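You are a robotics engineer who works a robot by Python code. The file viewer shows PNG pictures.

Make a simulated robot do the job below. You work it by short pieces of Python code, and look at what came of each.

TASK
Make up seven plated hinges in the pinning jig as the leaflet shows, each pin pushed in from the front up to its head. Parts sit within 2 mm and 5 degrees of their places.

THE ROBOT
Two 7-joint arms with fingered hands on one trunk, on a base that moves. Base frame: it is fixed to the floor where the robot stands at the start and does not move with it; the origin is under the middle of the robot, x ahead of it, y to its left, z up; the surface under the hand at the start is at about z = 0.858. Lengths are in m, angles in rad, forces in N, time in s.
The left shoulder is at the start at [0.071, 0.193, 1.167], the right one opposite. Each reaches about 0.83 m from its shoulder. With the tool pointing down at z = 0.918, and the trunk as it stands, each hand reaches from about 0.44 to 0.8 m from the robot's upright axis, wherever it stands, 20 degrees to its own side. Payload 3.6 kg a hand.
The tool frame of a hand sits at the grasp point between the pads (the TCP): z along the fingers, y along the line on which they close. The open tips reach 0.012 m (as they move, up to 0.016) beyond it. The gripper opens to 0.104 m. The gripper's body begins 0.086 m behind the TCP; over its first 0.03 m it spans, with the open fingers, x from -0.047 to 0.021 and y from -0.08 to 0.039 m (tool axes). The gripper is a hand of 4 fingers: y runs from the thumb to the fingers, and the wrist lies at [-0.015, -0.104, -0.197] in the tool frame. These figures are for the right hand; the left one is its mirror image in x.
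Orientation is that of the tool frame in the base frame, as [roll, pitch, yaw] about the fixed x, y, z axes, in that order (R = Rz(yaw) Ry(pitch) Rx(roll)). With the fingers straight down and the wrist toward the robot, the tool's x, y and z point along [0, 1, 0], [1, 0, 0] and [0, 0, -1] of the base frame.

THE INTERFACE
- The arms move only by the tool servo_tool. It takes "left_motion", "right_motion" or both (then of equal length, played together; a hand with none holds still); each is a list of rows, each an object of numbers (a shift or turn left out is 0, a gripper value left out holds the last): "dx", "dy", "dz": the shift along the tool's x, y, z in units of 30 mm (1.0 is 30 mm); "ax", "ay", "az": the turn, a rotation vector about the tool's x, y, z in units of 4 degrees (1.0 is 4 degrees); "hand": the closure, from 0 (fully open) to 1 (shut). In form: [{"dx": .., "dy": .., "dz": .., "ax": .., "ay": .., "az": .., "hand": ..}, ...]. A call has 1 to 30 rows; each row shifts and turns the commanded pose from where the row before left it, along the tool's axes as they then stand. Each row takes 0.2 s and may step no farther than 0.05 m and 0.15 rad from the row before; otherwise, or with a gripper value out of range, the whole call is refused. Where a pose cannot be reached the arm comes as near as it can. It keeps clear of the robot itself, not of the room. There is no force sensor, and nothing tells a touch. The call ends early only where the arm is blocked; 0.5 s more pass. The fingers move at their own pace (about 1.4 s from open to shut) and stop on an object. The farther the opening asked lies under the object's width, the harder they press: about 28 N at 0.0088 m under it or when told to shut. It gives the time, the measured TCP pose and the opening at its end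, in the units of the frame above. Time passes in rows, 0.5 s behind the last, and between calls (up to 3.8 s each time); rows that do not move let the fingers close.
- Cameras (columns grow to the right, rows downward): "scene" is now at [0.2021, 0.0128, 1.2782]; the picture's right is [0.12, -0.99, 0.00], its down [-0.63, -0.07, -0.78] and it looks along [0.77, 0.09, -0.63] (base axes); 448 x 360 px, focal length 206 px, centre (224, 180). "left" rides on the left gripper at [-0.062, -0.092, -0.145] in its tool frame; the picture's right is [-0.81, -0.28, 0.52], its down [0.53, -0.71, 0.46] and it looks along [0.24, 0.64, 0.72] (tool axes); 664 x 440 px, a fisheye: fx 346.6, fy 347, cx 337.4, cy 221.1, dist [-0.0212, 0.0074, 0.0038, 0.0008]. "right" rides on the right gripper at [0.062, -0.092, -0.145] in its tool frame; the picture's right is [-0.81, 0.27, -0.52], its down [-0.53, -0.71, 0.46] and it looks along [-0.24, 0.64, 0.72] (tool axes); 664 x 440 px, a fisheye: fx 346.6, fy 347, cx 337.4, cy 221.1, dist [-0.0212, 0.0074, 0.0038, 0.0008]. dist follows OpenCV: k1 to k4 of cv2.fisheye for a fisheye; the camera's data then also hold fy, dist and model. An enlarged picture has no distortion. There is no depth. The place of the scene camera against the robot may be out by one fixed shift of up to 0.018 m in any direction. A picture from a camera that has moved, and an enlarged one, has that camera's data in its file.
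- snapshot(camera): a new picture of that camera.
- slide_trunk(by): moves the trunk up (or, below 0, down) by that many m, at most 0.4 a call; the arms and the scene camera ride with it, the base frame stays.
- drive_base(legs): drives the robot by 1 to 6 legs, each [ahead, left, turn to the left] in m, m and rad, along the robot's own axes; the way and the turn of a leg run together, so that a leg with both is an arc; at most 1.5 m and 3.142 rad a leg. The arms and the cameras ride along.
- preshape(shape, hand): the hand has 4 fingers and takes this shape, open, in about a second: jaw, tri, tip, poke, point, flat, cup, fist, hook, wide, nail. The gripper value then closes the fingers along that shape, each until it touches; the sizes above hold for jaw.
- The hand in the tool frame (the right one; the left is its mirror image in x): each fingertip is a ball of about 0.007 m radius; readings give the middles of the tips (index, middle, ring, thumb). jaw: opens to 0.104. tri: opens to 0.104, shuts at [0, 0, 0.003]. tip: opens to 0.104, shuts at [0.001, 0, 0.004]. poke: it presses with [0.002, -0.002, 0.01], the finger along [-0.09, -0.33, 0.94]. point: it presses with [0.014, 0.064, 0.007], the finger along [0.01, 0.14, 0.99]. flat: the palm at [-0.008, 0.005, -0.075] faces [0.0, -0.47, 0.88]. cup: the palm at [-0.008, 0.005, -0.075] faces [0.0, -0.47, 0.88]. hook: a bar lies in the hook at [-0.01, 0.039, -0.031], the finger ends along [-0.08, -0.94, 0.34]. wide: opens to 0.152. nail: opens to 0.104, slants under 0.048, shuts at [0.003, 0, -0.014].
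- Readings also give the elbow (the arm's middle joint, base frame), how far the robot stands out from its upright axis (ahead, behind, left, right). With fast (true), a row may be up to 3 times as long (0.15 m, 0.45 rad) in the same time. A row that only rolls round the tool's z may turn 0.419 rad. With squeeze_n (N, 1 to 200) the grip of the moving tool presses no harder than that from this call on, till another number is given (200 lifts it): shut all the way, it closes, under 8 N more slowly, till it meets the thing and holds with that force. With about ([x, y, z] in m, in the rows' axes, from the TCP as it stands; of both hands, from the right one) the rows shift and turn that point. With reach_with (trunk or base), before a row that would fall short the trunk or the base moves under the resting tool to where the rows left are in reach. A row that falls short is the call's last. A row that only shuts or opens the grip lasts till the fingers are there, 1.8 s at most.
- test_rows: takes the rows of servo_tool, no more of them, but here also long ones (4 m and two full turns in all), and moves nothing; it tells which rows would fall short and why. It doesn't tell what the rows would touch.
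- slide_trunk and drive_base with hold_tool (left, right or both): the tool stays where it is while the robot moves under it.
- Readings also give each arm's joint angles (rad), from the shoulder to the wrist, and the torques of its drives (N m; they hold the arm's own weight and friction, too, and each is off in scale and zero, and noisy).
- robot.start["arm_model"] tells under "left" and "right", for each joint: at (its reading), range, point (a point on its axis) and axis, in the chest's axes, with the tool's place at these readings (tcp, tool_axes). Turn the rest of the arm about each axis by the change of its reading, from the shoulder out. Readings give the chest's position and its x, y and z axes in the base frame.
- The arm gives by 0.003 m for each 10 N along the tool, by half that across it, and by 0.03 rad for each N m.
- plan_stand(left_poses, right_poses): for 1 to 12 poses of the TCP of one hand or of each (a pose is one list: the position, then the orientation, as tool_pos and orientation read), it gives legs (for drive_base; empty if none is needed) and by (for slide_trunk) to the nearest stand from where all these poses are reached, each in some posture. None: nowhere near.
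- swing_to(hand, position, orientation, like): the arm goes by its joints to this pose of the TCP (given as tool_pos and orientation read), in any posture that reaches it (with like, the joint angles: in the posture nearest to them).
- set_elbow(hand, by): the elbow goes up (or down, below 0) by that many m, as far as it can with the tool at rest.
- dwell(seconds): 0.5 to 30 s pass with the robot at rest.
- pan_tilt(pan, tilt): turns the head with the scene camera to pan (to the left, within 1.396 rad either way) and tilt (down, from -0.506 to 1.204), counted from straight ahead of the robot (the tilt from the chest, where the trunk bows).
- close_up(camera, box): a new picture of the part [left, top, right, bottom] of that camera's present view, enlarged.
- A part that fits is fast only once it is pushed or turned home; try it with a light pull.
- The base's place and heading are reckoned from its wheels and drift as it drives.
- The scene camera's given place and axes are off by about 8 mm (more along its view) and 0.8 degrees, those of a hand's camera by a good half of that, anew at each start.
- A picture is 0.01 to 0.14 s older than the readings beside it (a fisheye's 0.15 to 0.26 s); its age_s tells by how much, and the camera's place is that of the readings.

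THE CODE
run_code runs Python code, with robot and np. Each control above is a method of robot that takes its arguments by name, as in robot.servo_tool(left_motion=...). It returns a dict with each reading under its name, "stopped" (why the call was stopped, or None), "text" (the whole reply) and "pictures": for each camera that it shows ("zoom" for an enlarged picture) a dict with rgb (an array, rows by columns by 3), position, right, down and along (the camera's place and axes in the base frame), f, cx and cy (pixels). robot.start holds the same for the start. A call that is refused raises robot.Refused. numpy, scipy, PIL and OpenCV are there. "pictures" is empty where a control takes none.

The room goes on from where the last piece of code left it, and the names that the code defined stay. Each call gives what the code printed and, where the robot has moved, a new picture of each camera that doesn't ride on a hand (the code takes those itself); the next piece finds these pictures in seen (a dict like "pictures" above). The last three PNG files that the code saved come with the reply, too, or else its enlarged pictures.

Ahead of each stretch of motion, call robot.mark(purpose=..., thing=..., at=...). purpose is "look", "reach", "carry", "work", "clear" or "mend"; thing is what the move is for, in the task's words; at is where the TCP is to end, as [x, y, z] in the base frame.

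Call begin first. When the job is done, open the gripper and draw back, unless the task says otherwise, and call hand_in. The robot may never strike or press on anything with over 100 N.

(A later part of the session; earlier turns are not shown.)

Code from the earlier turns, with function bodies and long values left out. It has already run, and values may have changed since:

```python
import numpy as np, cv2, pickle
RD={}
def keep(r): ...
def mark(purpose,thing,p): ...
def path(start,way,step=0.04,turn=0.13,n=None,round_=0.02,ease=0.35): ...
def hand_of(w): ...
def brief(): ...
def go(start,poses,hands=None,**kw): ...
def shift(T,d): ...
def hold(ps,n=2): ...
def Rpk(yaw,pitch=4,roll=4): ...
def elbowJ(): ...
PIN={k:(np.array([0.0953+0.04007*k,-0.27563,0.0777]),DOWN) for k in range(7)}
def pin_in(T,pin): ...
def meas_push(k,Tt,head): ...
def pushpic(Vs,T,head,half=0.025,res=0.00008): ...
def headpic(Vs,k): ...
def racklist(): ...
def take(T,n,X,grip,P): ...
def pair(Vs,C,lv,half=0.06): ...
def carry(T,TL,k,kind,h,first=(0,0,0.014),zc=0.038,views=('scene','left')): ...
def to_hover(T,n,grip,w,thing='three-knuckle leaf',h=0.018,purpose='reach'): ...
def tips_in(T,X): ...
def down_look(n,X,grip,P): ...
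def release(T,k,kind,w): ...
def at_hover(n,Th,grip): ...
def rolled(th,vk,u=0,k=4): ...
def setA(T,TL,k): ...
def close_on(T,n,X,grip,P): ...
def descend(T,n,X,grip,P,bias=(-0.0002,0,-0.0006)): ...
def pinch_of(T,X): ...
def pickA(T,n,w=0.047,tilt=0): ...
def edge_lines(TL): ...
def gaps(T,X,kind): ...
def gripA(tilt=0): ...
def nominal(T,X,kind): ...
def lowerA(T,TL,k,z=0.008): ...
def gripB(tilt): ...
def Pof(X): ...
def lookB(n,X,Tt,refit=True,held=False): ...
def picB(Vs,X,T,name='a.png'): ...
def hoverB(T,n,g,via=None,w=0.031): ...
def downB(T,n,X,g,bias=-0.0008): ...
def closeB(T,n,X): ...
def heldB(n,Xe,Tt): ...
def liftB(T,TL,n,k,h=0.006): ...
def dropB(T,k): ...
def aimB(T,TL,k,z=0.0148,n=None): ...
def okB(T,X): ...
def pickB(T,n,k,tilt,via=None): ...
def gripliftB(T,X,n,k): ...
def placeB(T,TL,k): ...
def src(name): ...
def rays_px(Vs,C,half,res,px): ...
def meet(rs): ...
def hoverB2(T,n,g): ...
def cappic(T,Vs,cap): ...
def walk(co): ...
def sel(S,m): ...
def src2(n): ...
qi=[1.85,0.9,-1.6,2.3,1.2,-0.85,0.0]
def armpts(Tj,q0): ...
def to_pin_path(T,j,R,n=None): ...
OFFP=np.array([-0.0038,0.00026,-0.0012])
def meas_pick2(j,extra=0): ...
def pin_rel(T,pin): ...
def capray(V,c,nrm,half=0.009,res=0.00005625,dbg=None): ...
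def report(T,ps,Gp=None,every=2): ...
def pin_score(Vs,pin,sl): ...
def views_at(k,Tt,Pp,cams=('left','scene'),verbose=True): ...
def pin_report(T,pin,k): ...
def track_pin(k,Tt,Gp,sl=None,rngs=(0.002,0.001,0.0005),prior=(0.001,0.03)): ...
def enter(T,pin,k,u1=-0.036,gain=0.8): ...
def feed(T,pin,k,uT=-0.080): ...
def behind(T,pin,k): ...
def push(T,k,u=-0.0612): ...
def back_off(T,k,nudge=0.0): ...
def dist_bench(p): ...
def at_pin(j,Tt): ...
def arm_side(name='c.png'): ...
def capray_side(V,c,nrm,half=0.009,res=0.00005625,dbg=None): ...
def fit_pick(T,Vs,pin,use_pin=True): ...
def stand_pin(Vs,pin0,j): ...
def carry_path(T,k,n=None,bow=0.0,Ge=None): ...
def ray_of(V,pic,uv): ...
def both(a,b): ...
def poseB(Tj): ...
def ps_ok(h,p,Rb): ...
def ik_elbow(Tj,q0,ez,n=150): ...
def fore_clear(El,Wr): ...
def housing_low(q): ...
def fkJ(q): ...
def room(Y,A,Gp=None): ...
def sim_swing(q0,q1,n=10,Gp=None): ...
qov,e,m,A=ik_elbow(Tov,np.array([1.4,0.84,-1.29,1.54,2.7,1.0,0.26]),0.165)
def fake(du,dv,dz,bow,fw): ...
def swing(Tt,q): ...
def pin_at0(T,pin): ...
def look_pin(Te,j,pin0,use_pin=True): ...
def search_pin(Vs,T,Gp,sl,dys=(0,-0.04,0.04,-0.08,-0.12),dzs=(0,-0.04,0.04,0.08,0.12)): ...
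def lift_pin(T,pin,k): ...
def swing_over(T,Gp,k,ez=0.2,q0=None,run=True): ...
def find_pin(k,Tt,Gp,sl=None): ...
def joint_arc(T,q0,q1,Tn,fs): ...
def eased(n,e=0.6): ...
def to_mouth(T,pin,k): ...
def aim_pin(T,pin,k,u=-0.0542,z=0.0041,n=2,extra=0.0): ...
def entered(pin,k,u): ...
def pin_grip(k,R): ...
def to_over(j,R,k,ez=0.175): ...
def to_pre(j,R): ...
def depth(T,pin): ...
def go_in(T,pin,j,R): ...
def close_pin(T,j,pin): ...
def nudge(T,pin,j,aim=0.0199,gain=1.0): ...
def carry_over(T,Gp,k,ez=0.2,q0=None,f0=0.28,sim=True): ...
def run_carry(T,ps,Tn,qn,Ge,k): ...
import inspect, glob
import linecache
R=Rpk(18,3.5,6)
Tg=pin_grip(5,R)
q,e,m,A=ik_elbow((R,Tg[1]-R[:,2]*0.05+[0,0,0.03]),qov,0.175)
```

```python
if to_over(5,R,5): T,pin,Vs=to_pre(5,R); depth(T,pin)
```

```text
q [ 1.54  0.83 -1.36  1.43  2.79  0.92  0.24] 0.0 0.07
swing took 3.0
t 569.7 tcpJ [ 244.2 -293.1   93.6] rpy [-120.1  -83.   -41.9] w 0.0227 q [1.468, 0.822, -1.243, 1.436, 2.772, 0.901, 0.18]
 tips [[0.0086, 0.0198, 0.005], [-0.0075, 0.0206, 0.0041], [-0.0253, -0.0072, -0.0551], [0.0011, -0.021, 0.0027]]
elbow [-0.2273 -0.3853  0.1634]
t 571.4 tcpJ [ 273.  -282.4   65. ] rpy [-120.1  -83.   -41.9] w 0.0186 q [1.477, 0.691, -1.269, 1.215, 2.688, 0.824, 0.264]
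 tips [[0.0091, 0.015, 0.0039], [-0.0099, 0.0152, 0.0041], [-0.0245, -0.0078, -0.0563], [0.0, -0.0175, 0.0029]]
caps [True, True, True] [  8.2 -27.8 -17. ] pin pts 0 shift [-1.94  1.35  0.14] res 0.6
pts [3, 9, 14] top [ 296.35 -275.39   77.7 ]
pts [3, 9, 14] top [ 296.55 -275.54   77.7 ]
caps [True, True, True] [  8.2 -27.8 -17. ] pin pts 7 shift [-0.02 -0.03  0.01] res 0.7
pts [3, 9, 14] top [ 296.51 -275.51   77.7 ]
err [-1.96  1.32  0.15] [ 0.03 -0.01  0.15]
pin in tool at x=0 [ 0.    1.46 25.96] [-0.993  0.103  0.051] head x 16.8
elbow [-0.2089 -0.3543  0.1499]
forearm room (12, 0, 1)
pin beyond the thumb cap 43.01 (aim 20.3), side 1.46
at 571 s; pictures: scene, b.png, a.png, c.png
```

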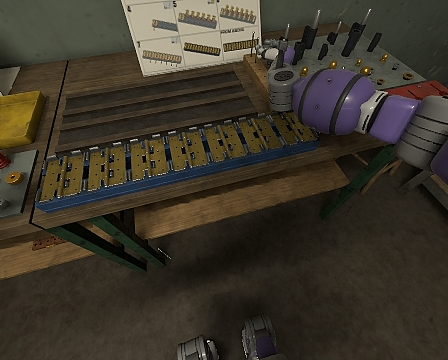

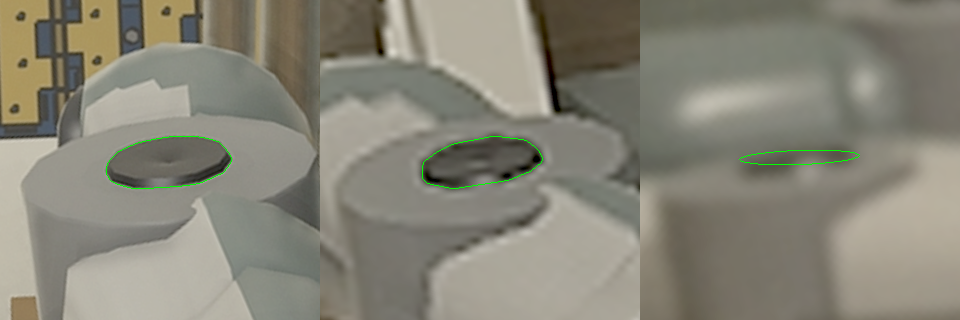

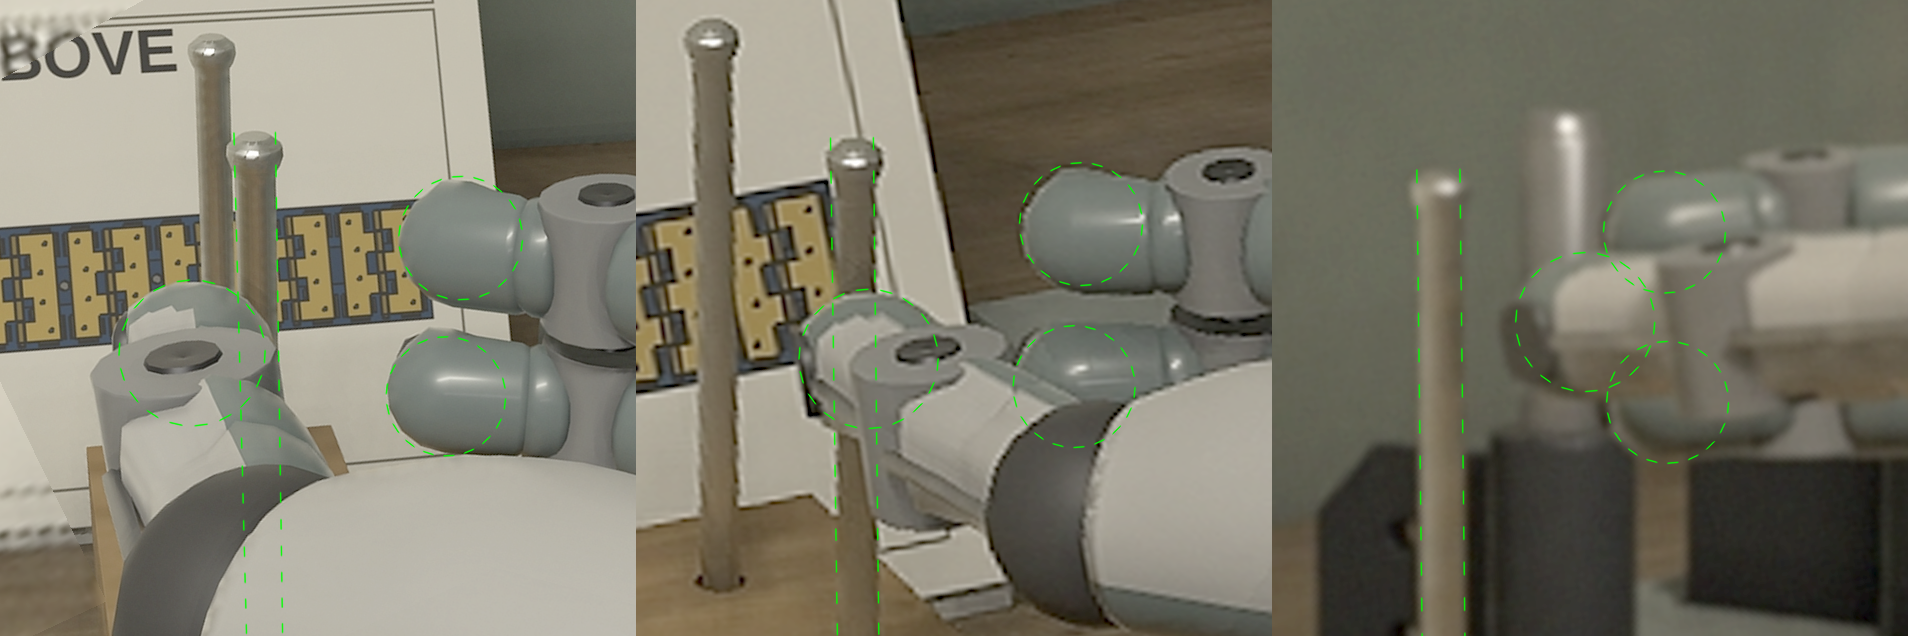

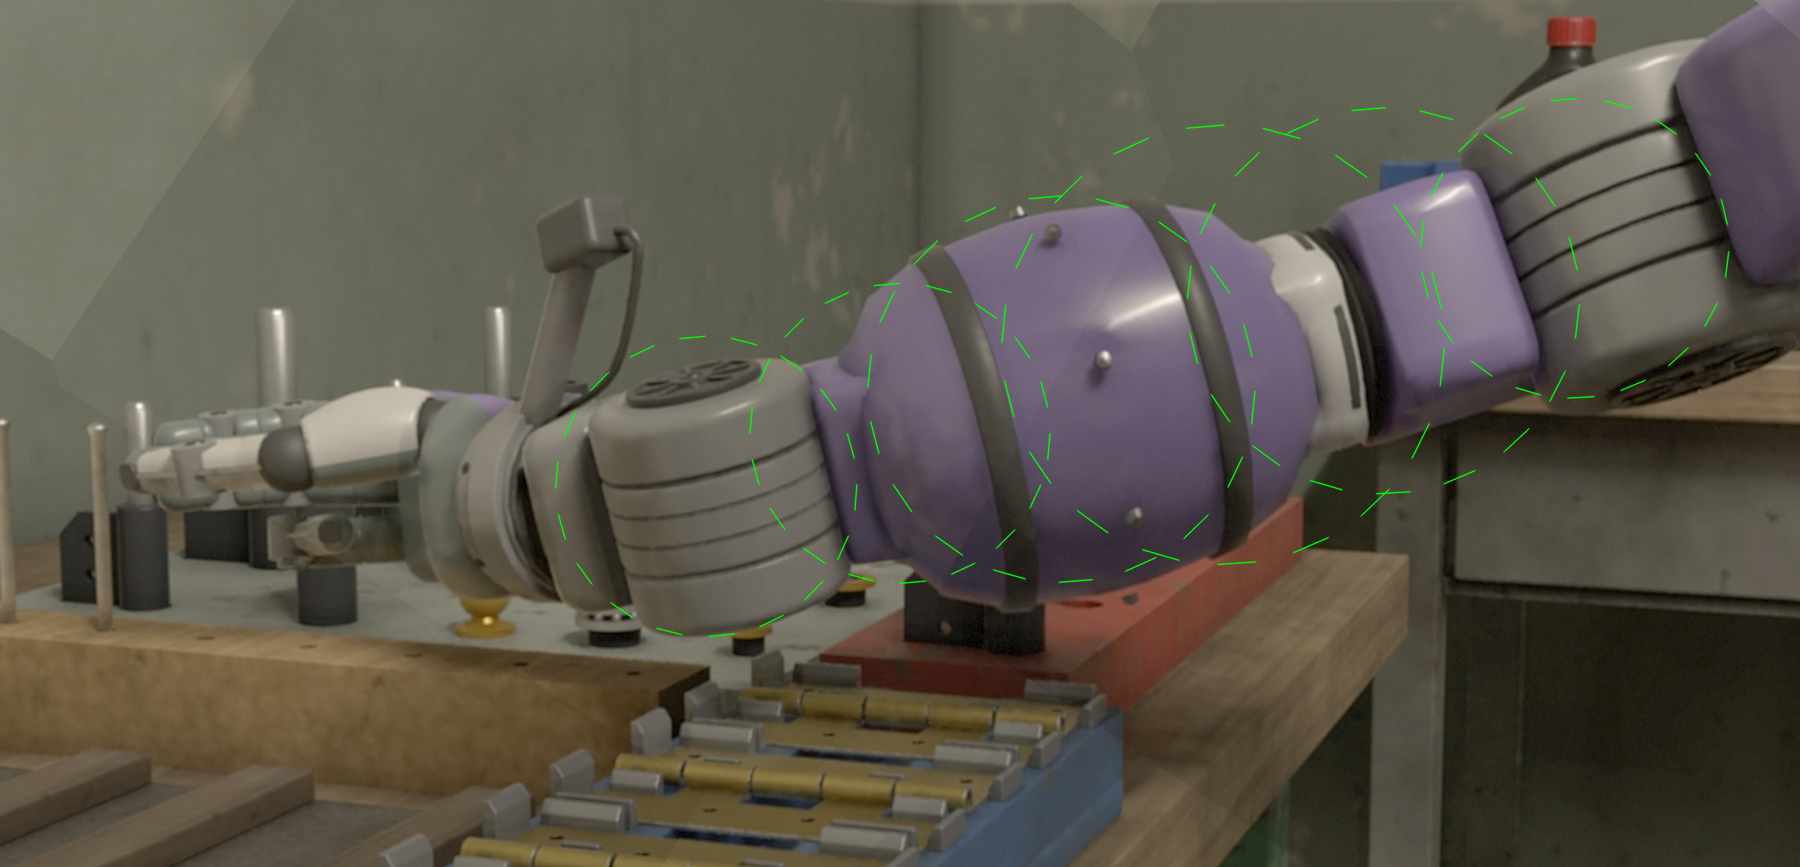

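```python
def go_in(T,pin,j,R,aim=0.0200,z=0.0620):
    p0=pin_at0(T,pin); Tg=(R,T[1]+T[0]@(p0-[0,-0.0006,CAPNOW[2]+aim])); Tg[1][2]=z
    go(T,hold(path(T,[(Tg[0],Tg[1]-Tg[0][:,2]*0.012),Tg],n=3,round_=0.006,ease=0.8),4)); brief()
    T,pin,Vs=look_pin(Tg,j,pin); print('elbow',elbowJ()); depth(T,pin); return T,pin,Vs
T,pin,Vs=go_in(T,pin,5,R)
```

```text
t 572.9 tcpJ [ 295.4 -279.1   64.2] rpy [-120.6  -83.   -42. ] w 0.0186 q [1.508, 0.604, -1.26, 1.066, 2.672, 0.771, 0.269]
 tips [[0.0091, 0.015, 0.0039], [-0.0099, 0.0152, 0.0041], [-0.0245, -0.0078, -0.0563], [0.0, -0.0175, 0.0029]]
caps [True, True, True] [  8.2 -27.8 -16.9] pin pts 0 shift [ 0.02 -0.35  0.23] res 0.8
pts [3, 9, 14] top [ 296.81 -275.59   77.7 ]
pts [3, 9, 14] top [ 296.79 -275.58   77.7 ]
caps [True, True, True] [  8.2 -27.8 -16.9] pin pts 9 shift [-0.   -0.01 -0.01] res 0.8
pts [3, 9, 14] top [ 296.86 -275.62   77.7 ]
err [ 0.02 -0.36  0.22] [-0.01  0.03 -0.42]
pin in tool at x=0 [ 0.   -0.8   3.29] [-0.994  0.1    0.049] head x 15.5
elbow [-0.1912 -0.3299  0.1496]
pin beyond the thumb cap 20.24 (aim 20.3), side -0.80
at 573 s; pictures: scene, b.png, a.png
```

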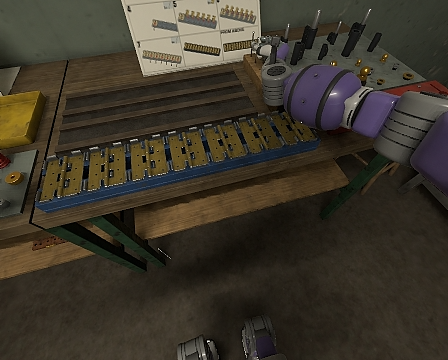

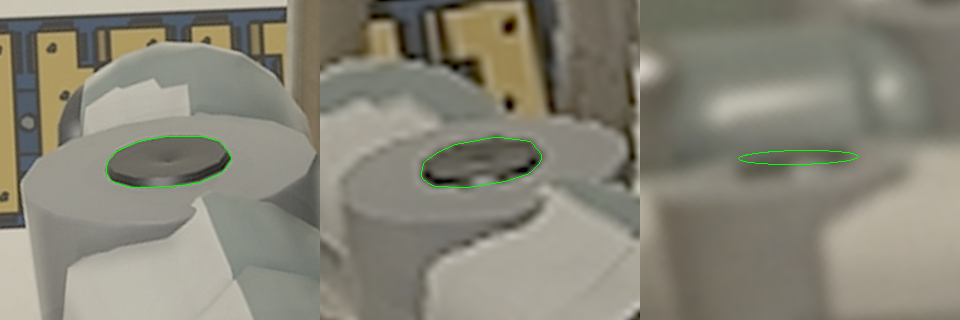

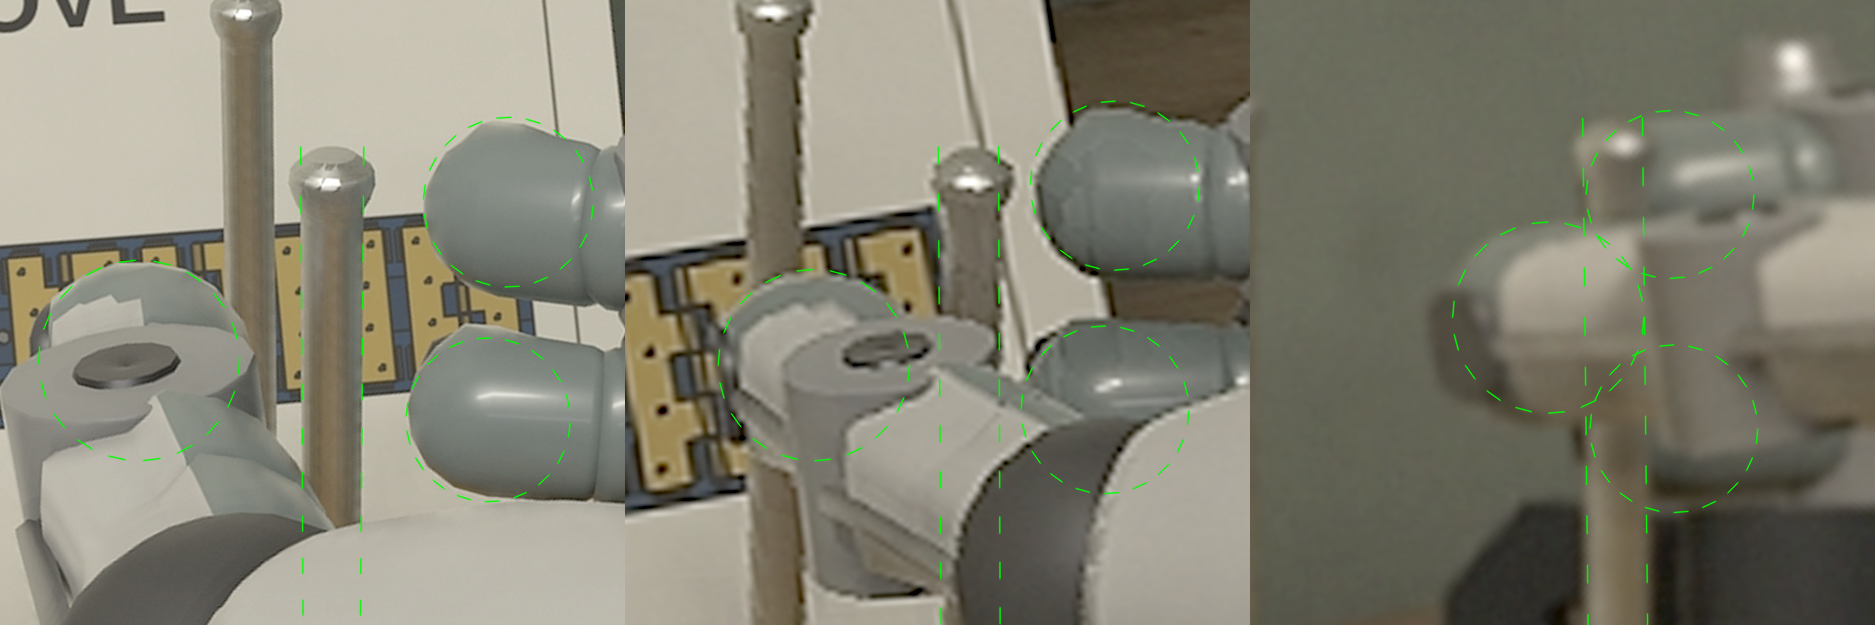

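```python
T,pin,Vs,d=close_pin(T,5,pin)
```

```text
t 574.6 tcpJ [ 295.2 -279.5   64.2] rpy [-121.   -83.1  -41.6] w 0.0012 q [1.508, 0.604, -1.26, 1.066, 2.672, 0.771, 0.269]
 tips [[0.0084, 0.0048, 0.0016], [-0.0083, 0.0068, 0.005], [-0.0248, -0.0077, -0.06], [-0.0001, -0.0103, 0.0031]]
caps [True, True, True] [  8.2 -19.9 -16.1] pin pts 0 shift [-1.5  -0.09  0.82] res 0.6
pts [3, 9, 14] top [ 297.72 -274.79   77.7 ]
pts [3, 9, 14] top [ 297.7  -274.61   77.7 ]
err [-1.5  -0.09  0.82] [-0.07 -0.01  0.  ]
pin in tool at x=0 [ 0.   -1.02  5.69] [-0.994  0.107  0.037] head x 14.8
pin beyond the thumb cap 21.75 (aim 20.3), side -1.02
at 575 s; pictures: scene, b.png, a.png
```

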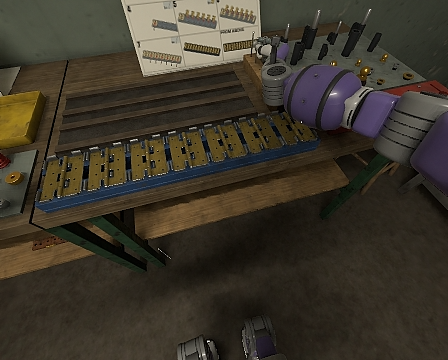

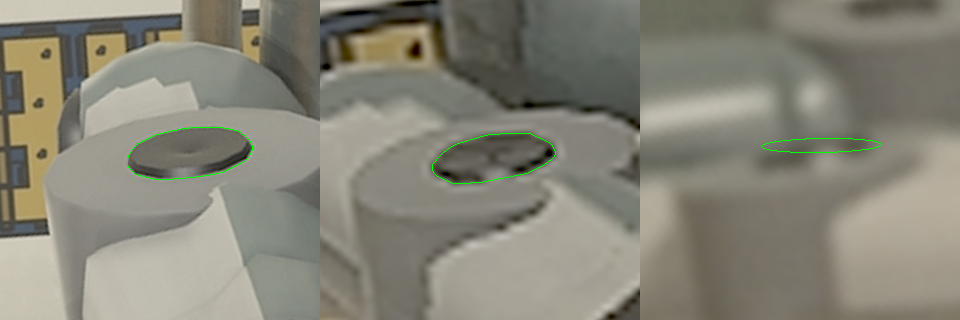

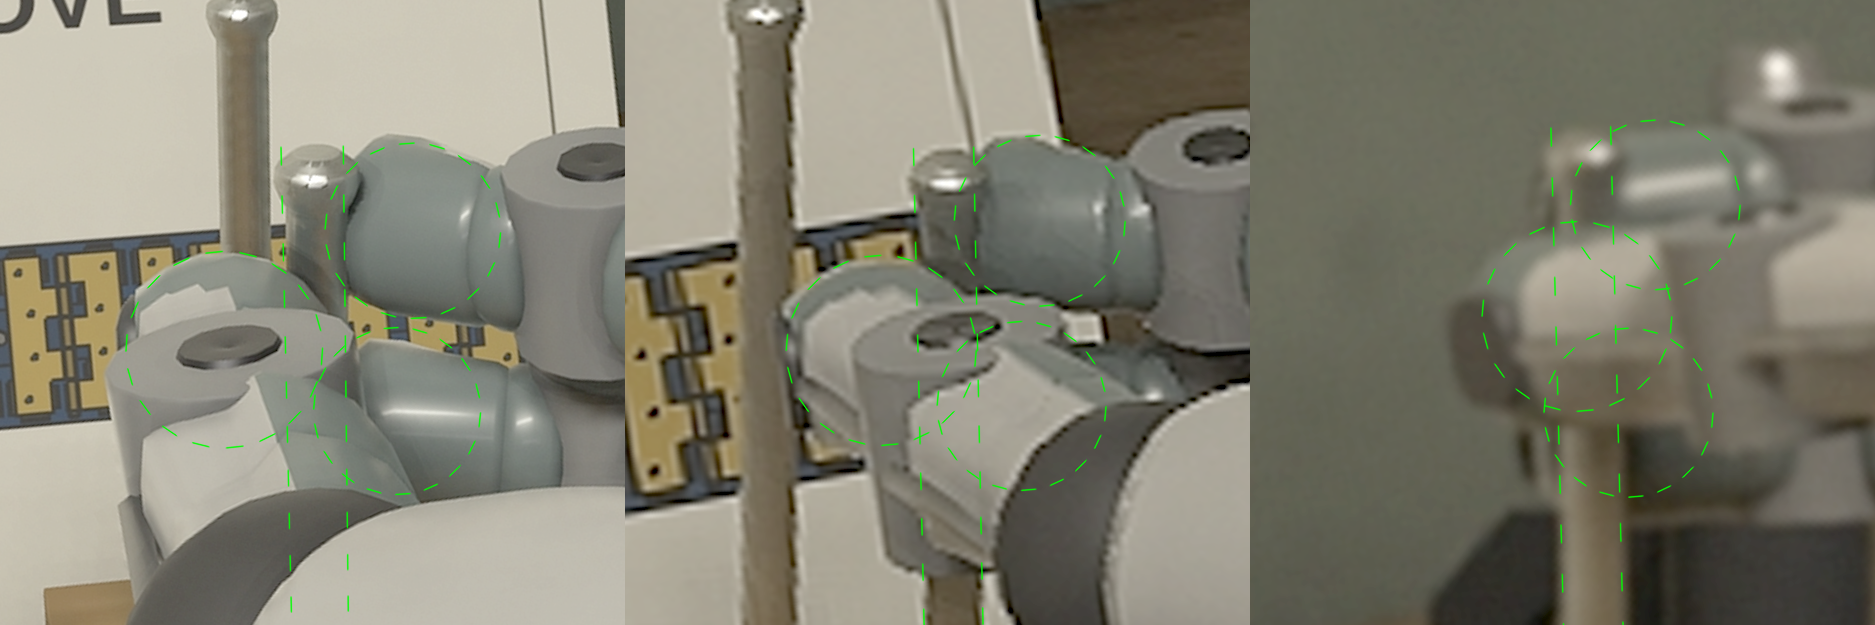

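```python
keep(robot.dwell(seconds=0.5)); brief()
T1,pin,Vs=look_pin(T,5,pin,use_pin=False); d=depth(T1,pin)
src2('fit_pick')
```

```text
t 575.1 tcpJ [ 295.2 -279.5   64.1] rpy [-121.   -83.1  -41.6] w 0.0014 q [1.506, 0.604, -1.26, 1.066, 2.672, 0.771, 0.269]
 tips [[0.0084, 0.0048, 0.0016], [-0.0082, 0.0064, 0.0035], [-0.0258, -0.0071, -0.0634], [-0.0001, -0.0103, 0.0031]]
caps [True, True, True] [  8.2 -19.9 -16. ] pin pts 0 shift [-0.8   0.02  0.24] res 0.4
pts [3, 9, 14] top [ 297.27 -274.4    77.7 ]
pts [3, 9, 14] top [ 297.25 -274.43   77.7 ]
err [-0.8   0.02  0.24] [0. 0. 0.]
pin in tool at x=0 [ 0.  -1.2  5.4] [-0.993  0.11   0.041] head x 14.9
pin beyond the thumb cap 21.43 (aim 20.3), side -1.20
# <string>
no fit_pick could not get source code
at 575 s; pictures: scene, b.png, a.png
```

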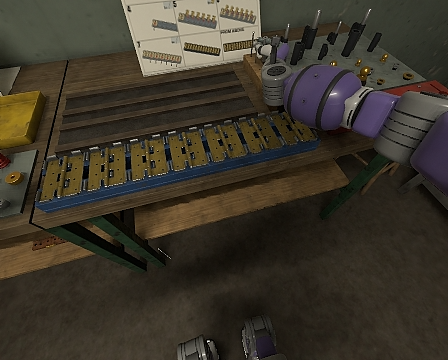

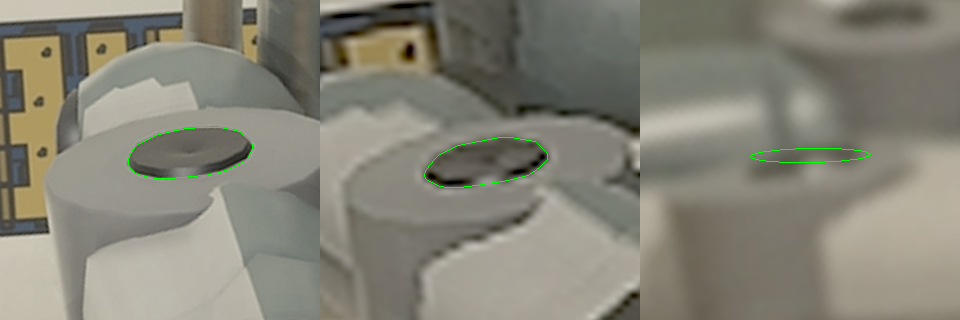

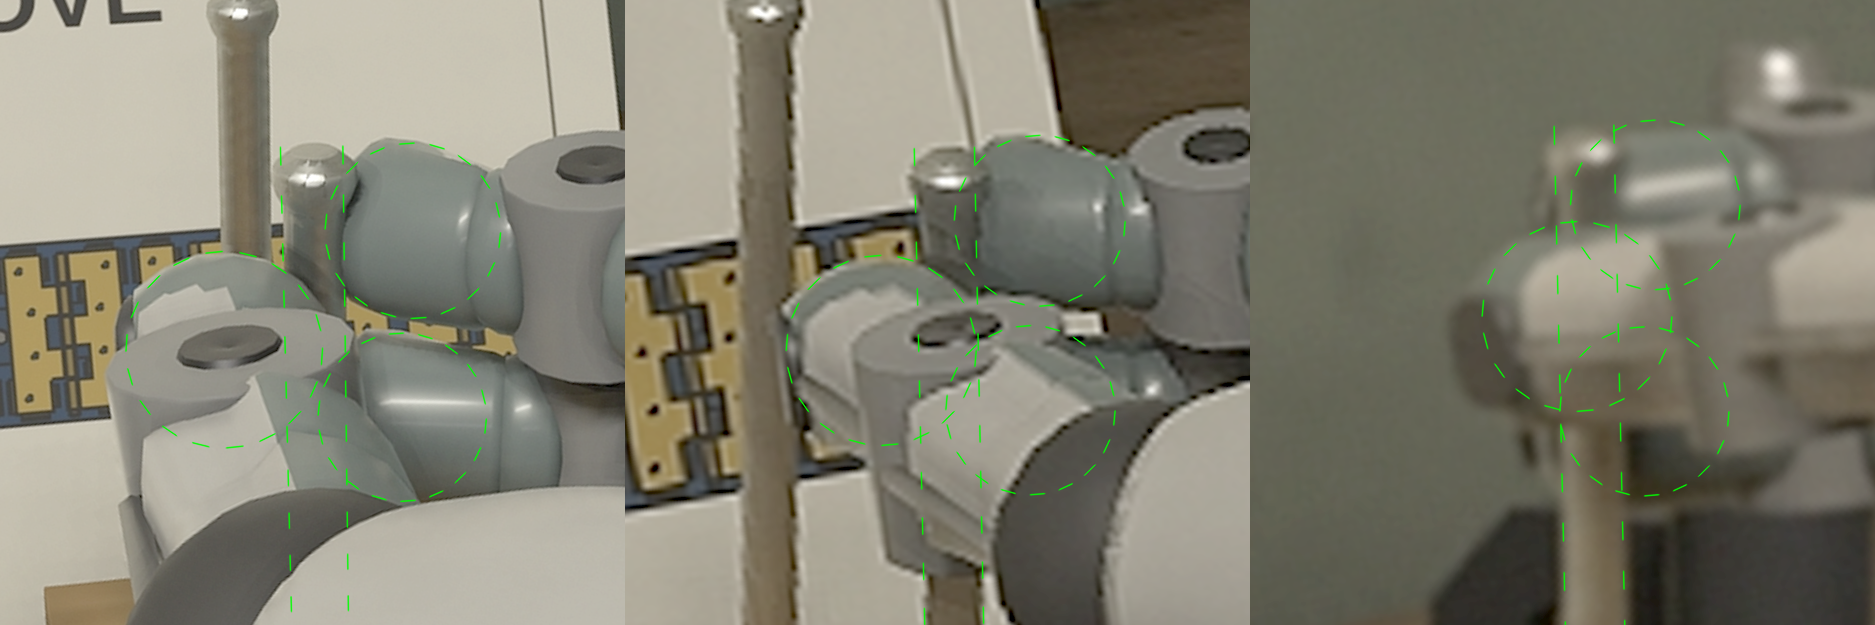

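```python
T=(T1[0],(T[1]+T1[1])/2)
Tg=shift(T,T[0][:,2]*0.0012+[0,0,-0.0024])
mark('mend','pin for hinge 5 sits too far out on the tips: grip anew',Tg[1])
go(T,[T,T]+[Tg]*4,[hand_of(0.012)]+[None]*5,squeeze_n=200); brief()
T,pin,Vs=look_pin(Tg,5,pin); d=depth(T,pin)
```

```text
t 577.3 tcpJ [ 296.4 -277.1   61.5] rpy [-120.6  -83.   -42. ] w 0.0124 q [1.506, 0.593, -1.258, 1.047, 2.662, 0.764, 0.278]
 tips [[0.0098, 0.0124, 0.0026], [-0.0083, 0.0135, 0.0039], [-0.0255, -0.007, -0.0558], [-0.0006, -0.0146, 0.0023]]
caps [True, True, True] [  8.2 -24.7 -16.8] pin pts 0 shift [ 1.41  0.12 -0.68] res 0.9
pts [3, 9, 14] top [ 300.26 -273.65   77.7 ]
pts [3, 9, 14] top [ 300.48 -273.66   77.7 ]
caps [True, True, True] [  8.2 -24.7 -16.8] pin pts 7 shift [ 0.06 -0.03 -0.02] res 0.8
pts [3, 9, 14] top [ 300.55 -273.7    77.7 ]
err [ 1.47  0.09 -0.71] [ 0.07  0.01 -0.  ]
pin in tool at x=0 [ 0.   -1.43  5.  ] [-0.994  0.108  0.003] head x 18.2
pin beyond the thumb cap 21.78 (aim 20.3), side -1.43
at 577 s; pictures: scene, b.png, a.png
```

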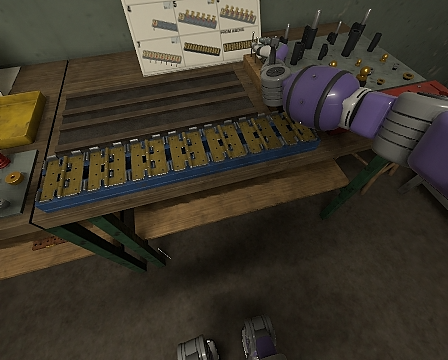

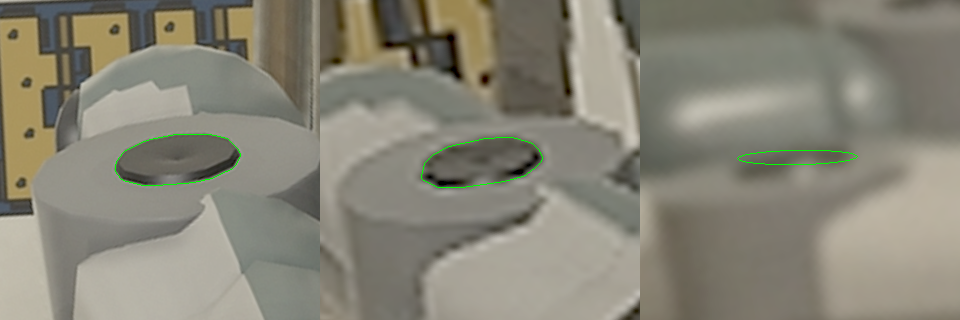

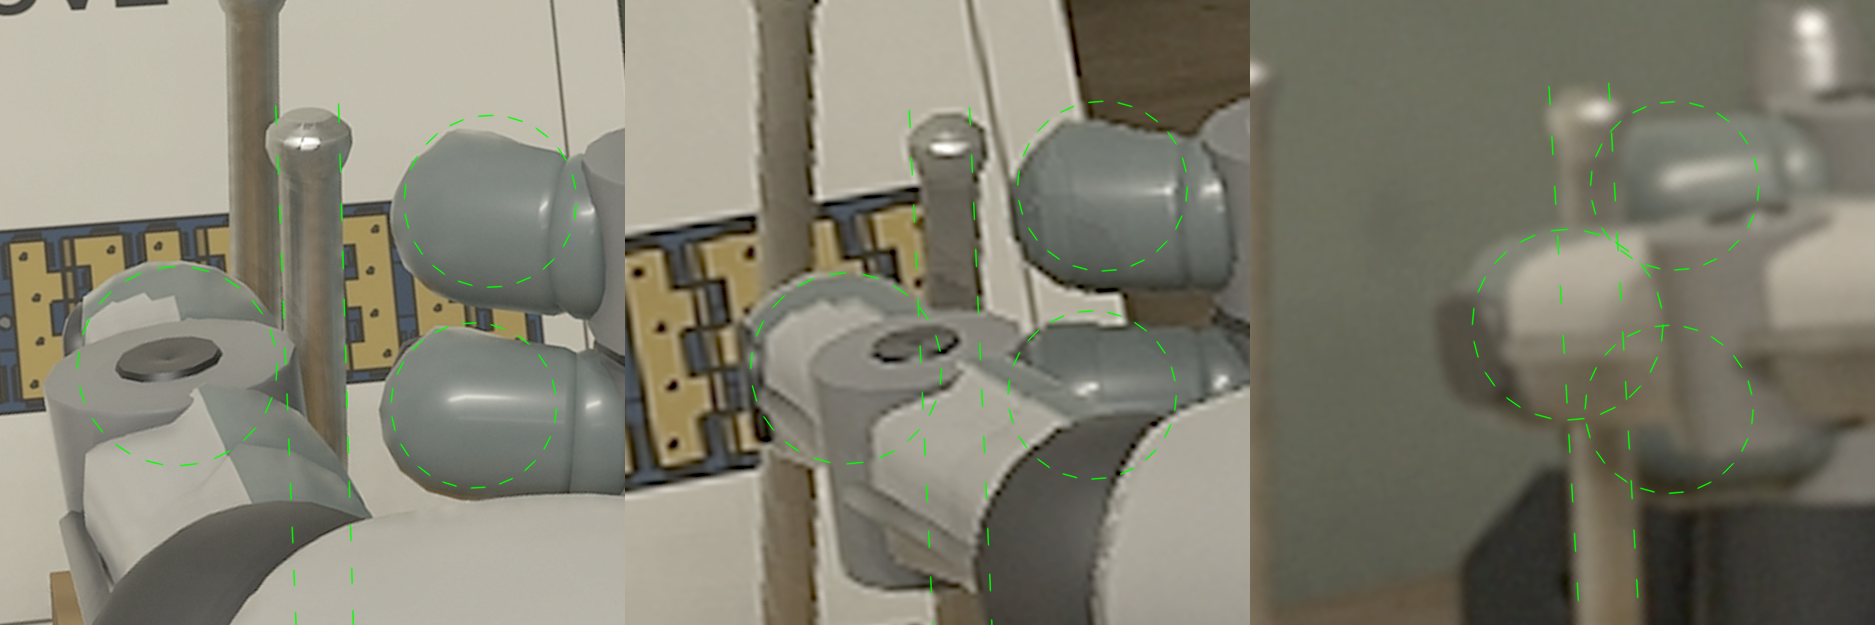

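```python
T,pin,Vs,d=nudge(T,pin,5,aim=0.0202)
```

```text
t 578.4 tcpJ [ 297.6 -276.5   61.7] rpy [-120.6  -83.   -42. ] w 0.0124 q [1.508, 0.586, -1.258, 1.038, 2.662, 0.761, 0.278]
 tips [[0.0098, 0.0124, 0.0026], [-0.0083, 0.0135, 0.0039], [-0.0255, -0.007, -0.0558], [-0.0006, -0.0146, 0.0023]]
caps [True, True, True] [  8.2 -24.7 -16.8] pin pts 0 shift [ 0.1  -0.29  0.14] res 1.0
pts [3, 8, 14] top [ 300.39 -273.77   77.7 ]
pts [3, 8, 14] top [ 300.39 -273.77   77.7 ]
caps [True, True, True] [  8.2 -24.7 -16.8] pin pts 9 shift [ 0.04 -0.02 -0.04] res 0.9
pts [3, 8, 14] top [ 300.39 -273.78   77.7 ]
err [ 0.14 -0.31  0.1 ] [0. 0. 0.]
pin in tool at x=0 [ 0.   -0.92  3.24] [-0.994  0.108  0.005] head x 18.1
pin beyond the thumb cap 20.01 (aim 20.3), side -0.92
at 578 s; pictures: scene, b.png, a.png
```

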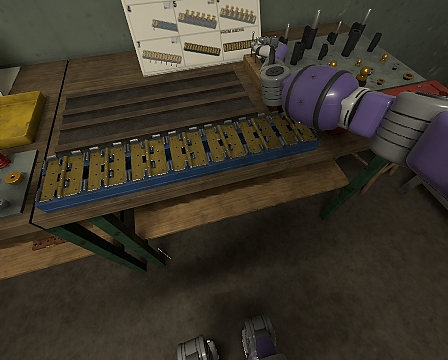

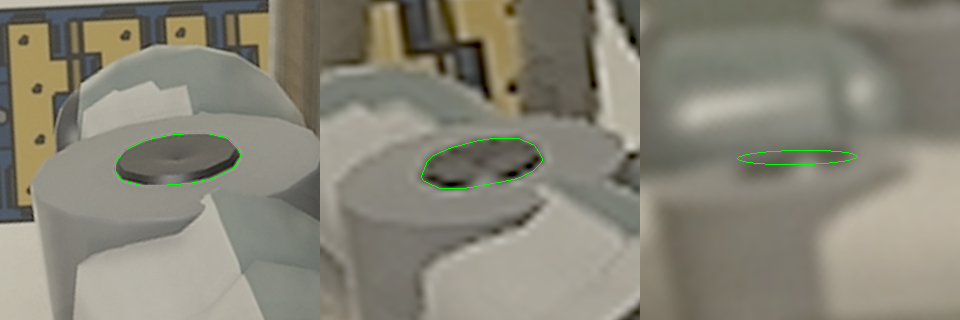

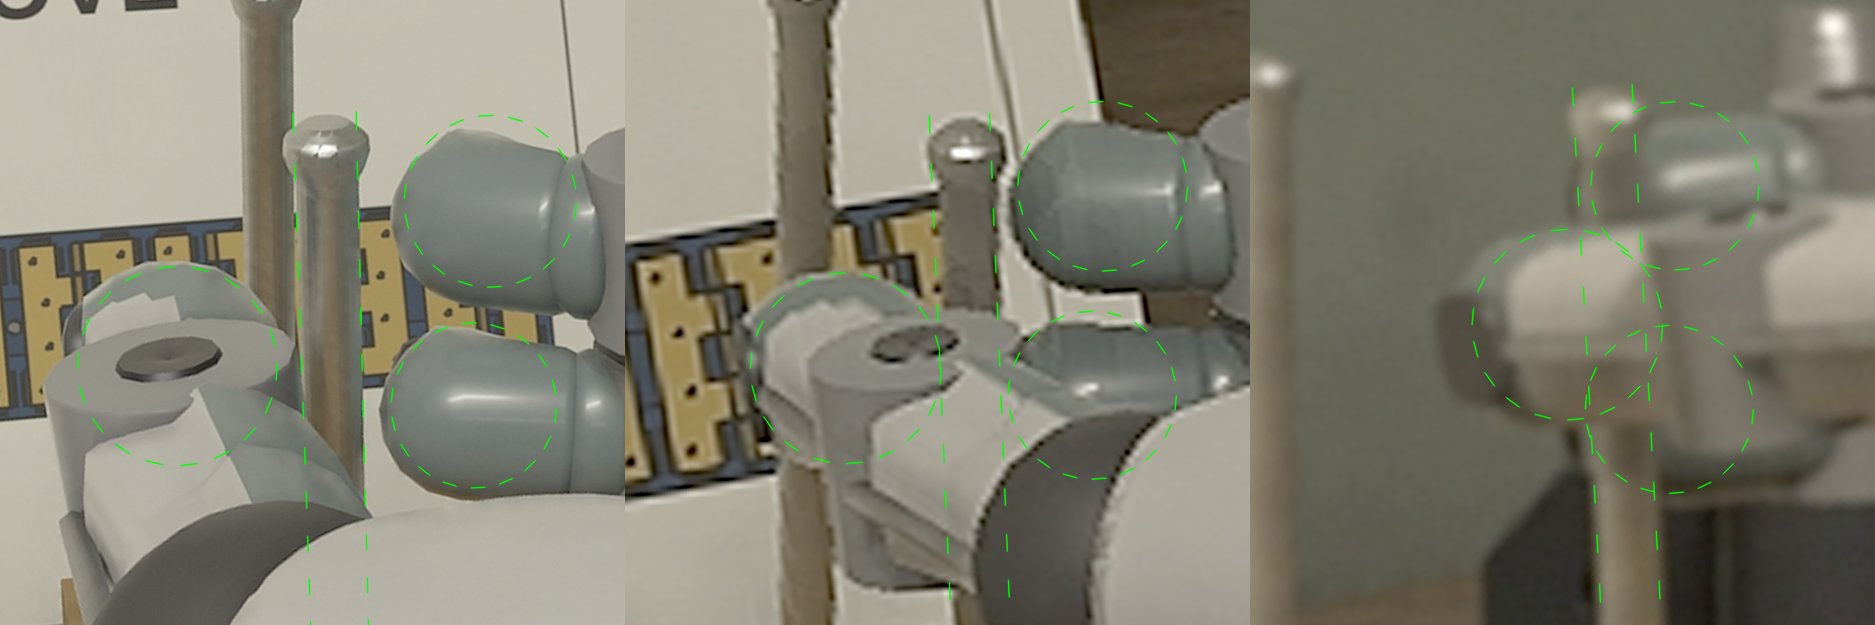

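```python
T,pin,Vs,d=close_pin(T,5,pin)
```

```text
t 579.9 tcpJ [ 297.6 -276.6   61.6] rpy [-121.   -83.1  -41.6] w 0.0011 q [1.508, 0.586, -1.258, 1.038, 2.66, 0.761, 0.278]
 tips [[0.009, 0.0067, 0.0034], [-0.0098, 0.0076, 0.0045], [-0.0253, -0.0072, -0.0602], [0.0004, -0.0074, 0.0036]]
caps [True, True, True] [  8.2 -17.1 -15.7] pin pts 0 shift [-1.48  0.12  0.77] res 1.2
pts [3, 9, 14] top [ 298.5 -275.7   77.7]
pts [3, 9, 14] top [ 298.99 -276.82   77.7 ]
err [-1.48  0.12  0.77] [-0.07 -0.01  0.  ]
pin in tool at x=0 [0.   1.65 2.85] [-0.996  0.079  0.03 ] head x 17.6
pin beyond the thumb cap 18.57 (aim 20.3), side 1.65
at 580 s; pictures: scene, b.png, a.png
```

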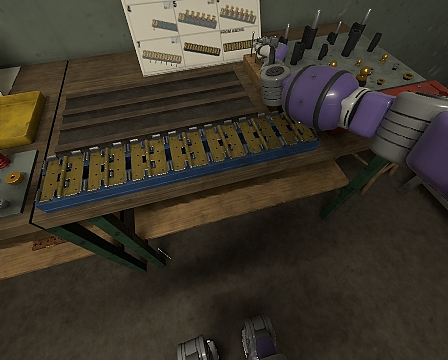

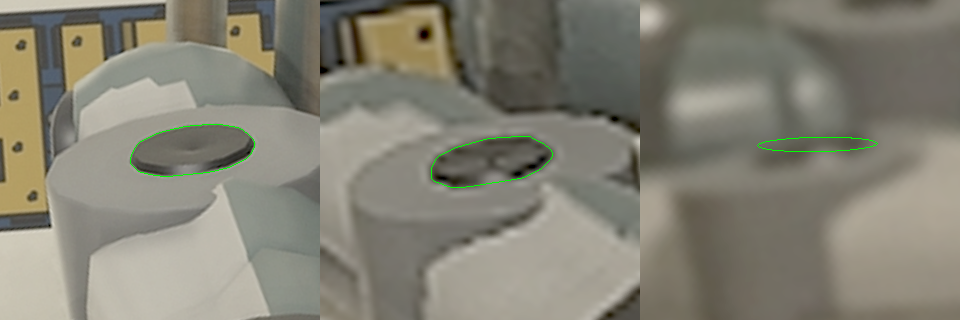

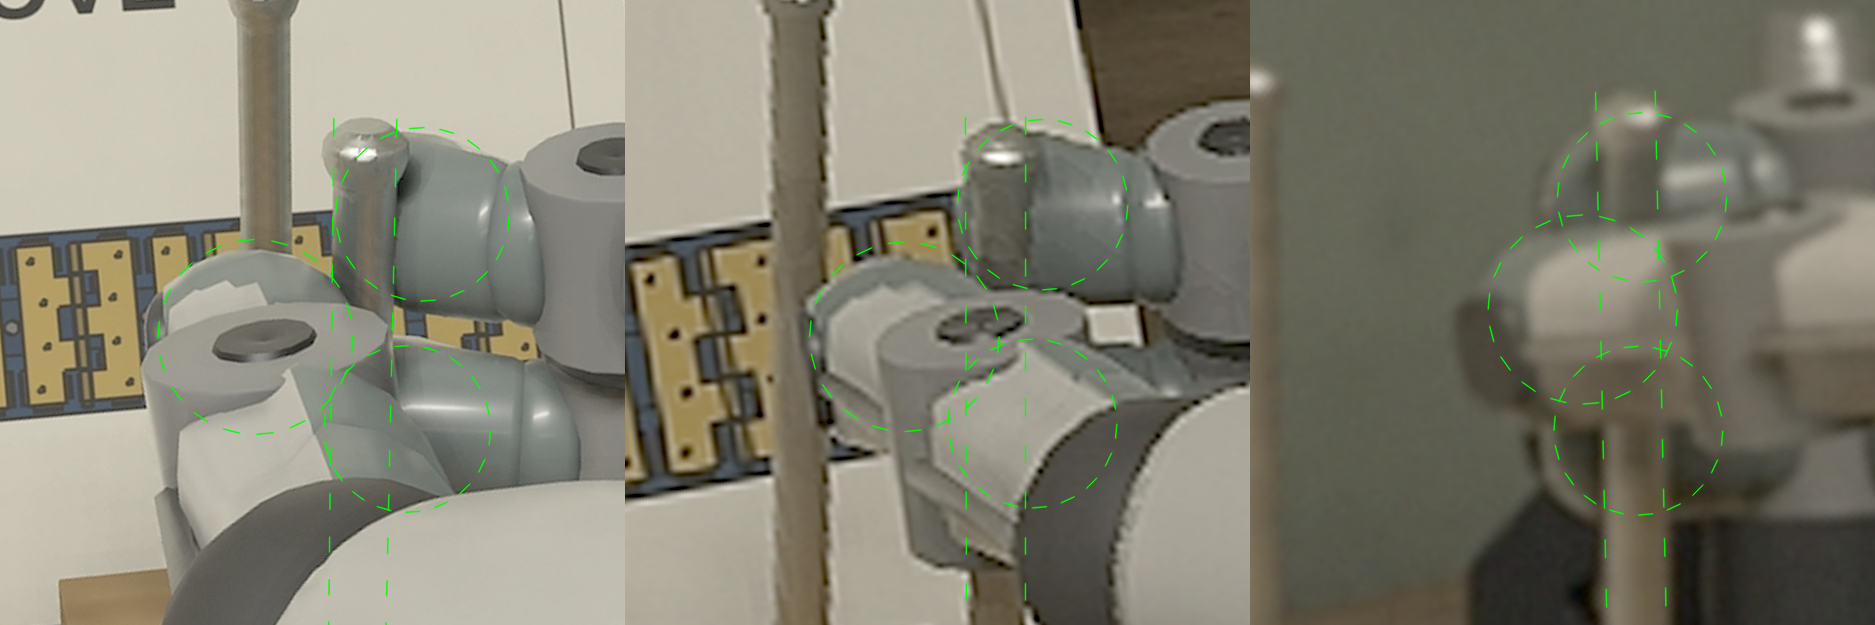

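```python
T1,pin,Vs=look_pin(T,5,pin,use_pin=False); d=depth(T1,pin)
```

```text
caps [True, True, True] [  8.2 -17.1 -15.7] pin pts 0 shift [-0.76  0.09  0.37] res 1.2
pts [3, 9, 14] top [ 298.95 -276.95   77.7 ]
pts [3, 9, 14] top [ 298.96 -276.95   77.7 ]
err [-0.76  0.09  0.37] [0. 0. 0.]
pin in tool at x=0 [0.   1.77 2.81] [-0.996  0.078  0.031] head x 17.6
pin beyond the thumb cap 18.53 (aim 20.3), side 1.77
at 580 s; pictures: b.png, a.png
```

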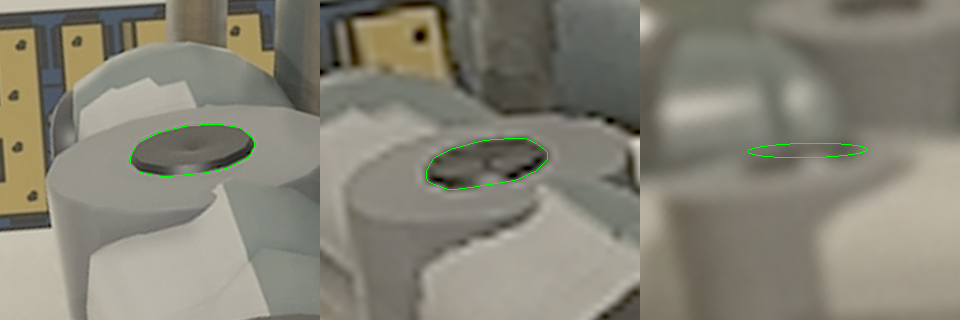

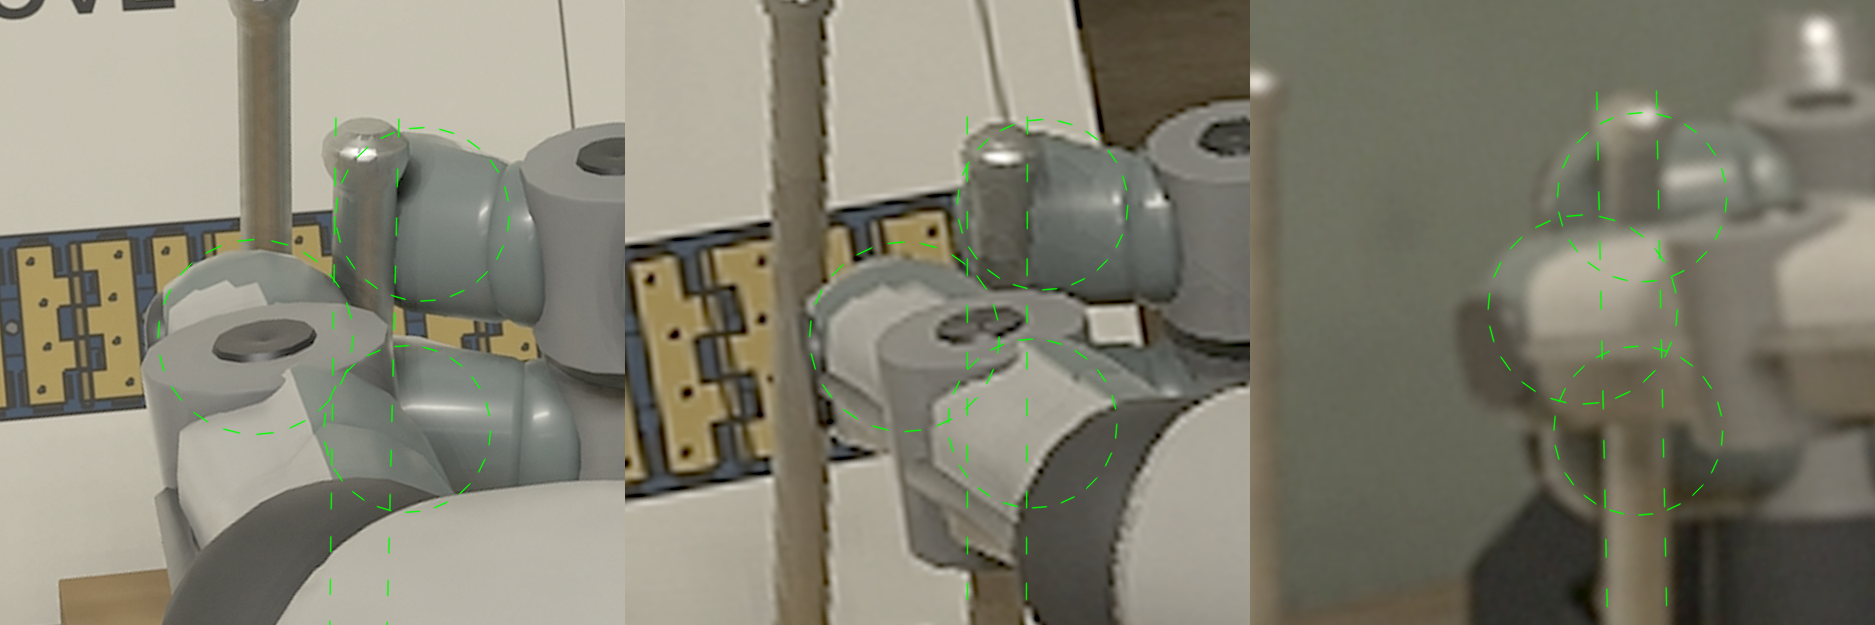

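```python
T,pin,Vs=lift_pin(T,pin,5); Gp=pin_in(T,pin)
Ge,Tn,qn,ps=carry_over(T,Gp,5)
```

```text
t 581.9 tcpJ [ 299.2 -277.2  113.4] rpy [-120.6  -83.   -42. ] w 0.0 q [1.588, 0.654, -1.267, 1.171, 2.815, 0.815, 0.138]
 tips [[0.0092, 0.0067, 0.0049], [-0.0081, 0.0067, 0.0045], [-0.0248, -0.0043, -0.0657], [-0.0003, -0.0072, 0.0033]]
score 42 of 42
pin [('scene', 18, 17, 4.66), ('left', 24, 24, 4.99)]
pin in tool at x=0 [0.   0.34 1.47] [-0.999  0.012  0.032] head x 17.7
tip [ 293.5 -269.2   23.1]
q [ 1.56  0.95 -1.07  2.04  1.62 -1.16 -0.64] 0.0 0.47
0.0 [ 299. -277.  113.] wrist [  78. -236.  121.] elbow [-187. -343.  171.] hand 64(0) pins 25 fore (44, 0.115, 3) tip [ 303. -267.   24.]
0.1 [ 293. -212.  140.] wrist [  69. -230.  134.] elbow [-191. -351.  174.] hand 75(0) pins 23 fore (46, 0.115, 3) tip [ 300. -213.   51.]
0.2 [ 271. -150.  159.] wrist [  59. -225.  147.] elbow [-196. -359.  176.] hand 88(0) pins 77 fore (50, 0.115, 3) tip [ 285. -163.   72.]
0.3 [234. -95. 169.] wrist [  48. -220.  161.] elbow [-202. -367.  179.] hand 102(0) pins 130 fore (54, 0.115, 3) tip [ 260. -118.   87.]
0.4 [188. -51. 170.] wrist [  36. -215.  174.] elbow [-207. -374.  181.] hand 116(0) pins 185 fore (61, 0.115, 3) tip [226. -81.  95.]
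0.5 [137. -20. 160.] wrist [  22. -211.  188.] elbow [-213. -382.  184.] hand 125(6) pins 236 fore (69, 0.115, 3) tip [189. -55.  95.]
0.6 [ 86.  -5. 141.] wrist [   7. -206.  201.] elbow [-218. -389.  187.] hand 111(6) pins 270 fore (78, 0.115, 3) tip [150. -40.  90.]
0.7 [ 38.  -6. 117.] wrist [  -9. -202.  214.] elbow [-224. -396.  190.] hand 92(7) pins 296 fore (88, 0.115, 3) tip [114. -36.  81.]
0.8 [ -2. -21.  92.] wrist [ -26. -199.  226.] elbow [-230. -403.  193.] hand 71(7) pins 317 fore (99, 0.115, 3) tip [ 82. -44.  69.]
0.9 [-33. -49.  68.] wrist [ -45. -195.  238.] elbow [-237. -409.  197.] hand 47(7) pins 338 fore (111, 0.115, 3) tip [ 55. -61.  58.]
1.0 [-54. -88.  51.] wrist [ -64. -192.  249.] elbow [-243. -416.  200.] hand 30(7) pins 354 fore (124, 0.115, 3) tip [ 35. -87.  50.]
at 582 s; pictures: scene, a.png, b.png
```

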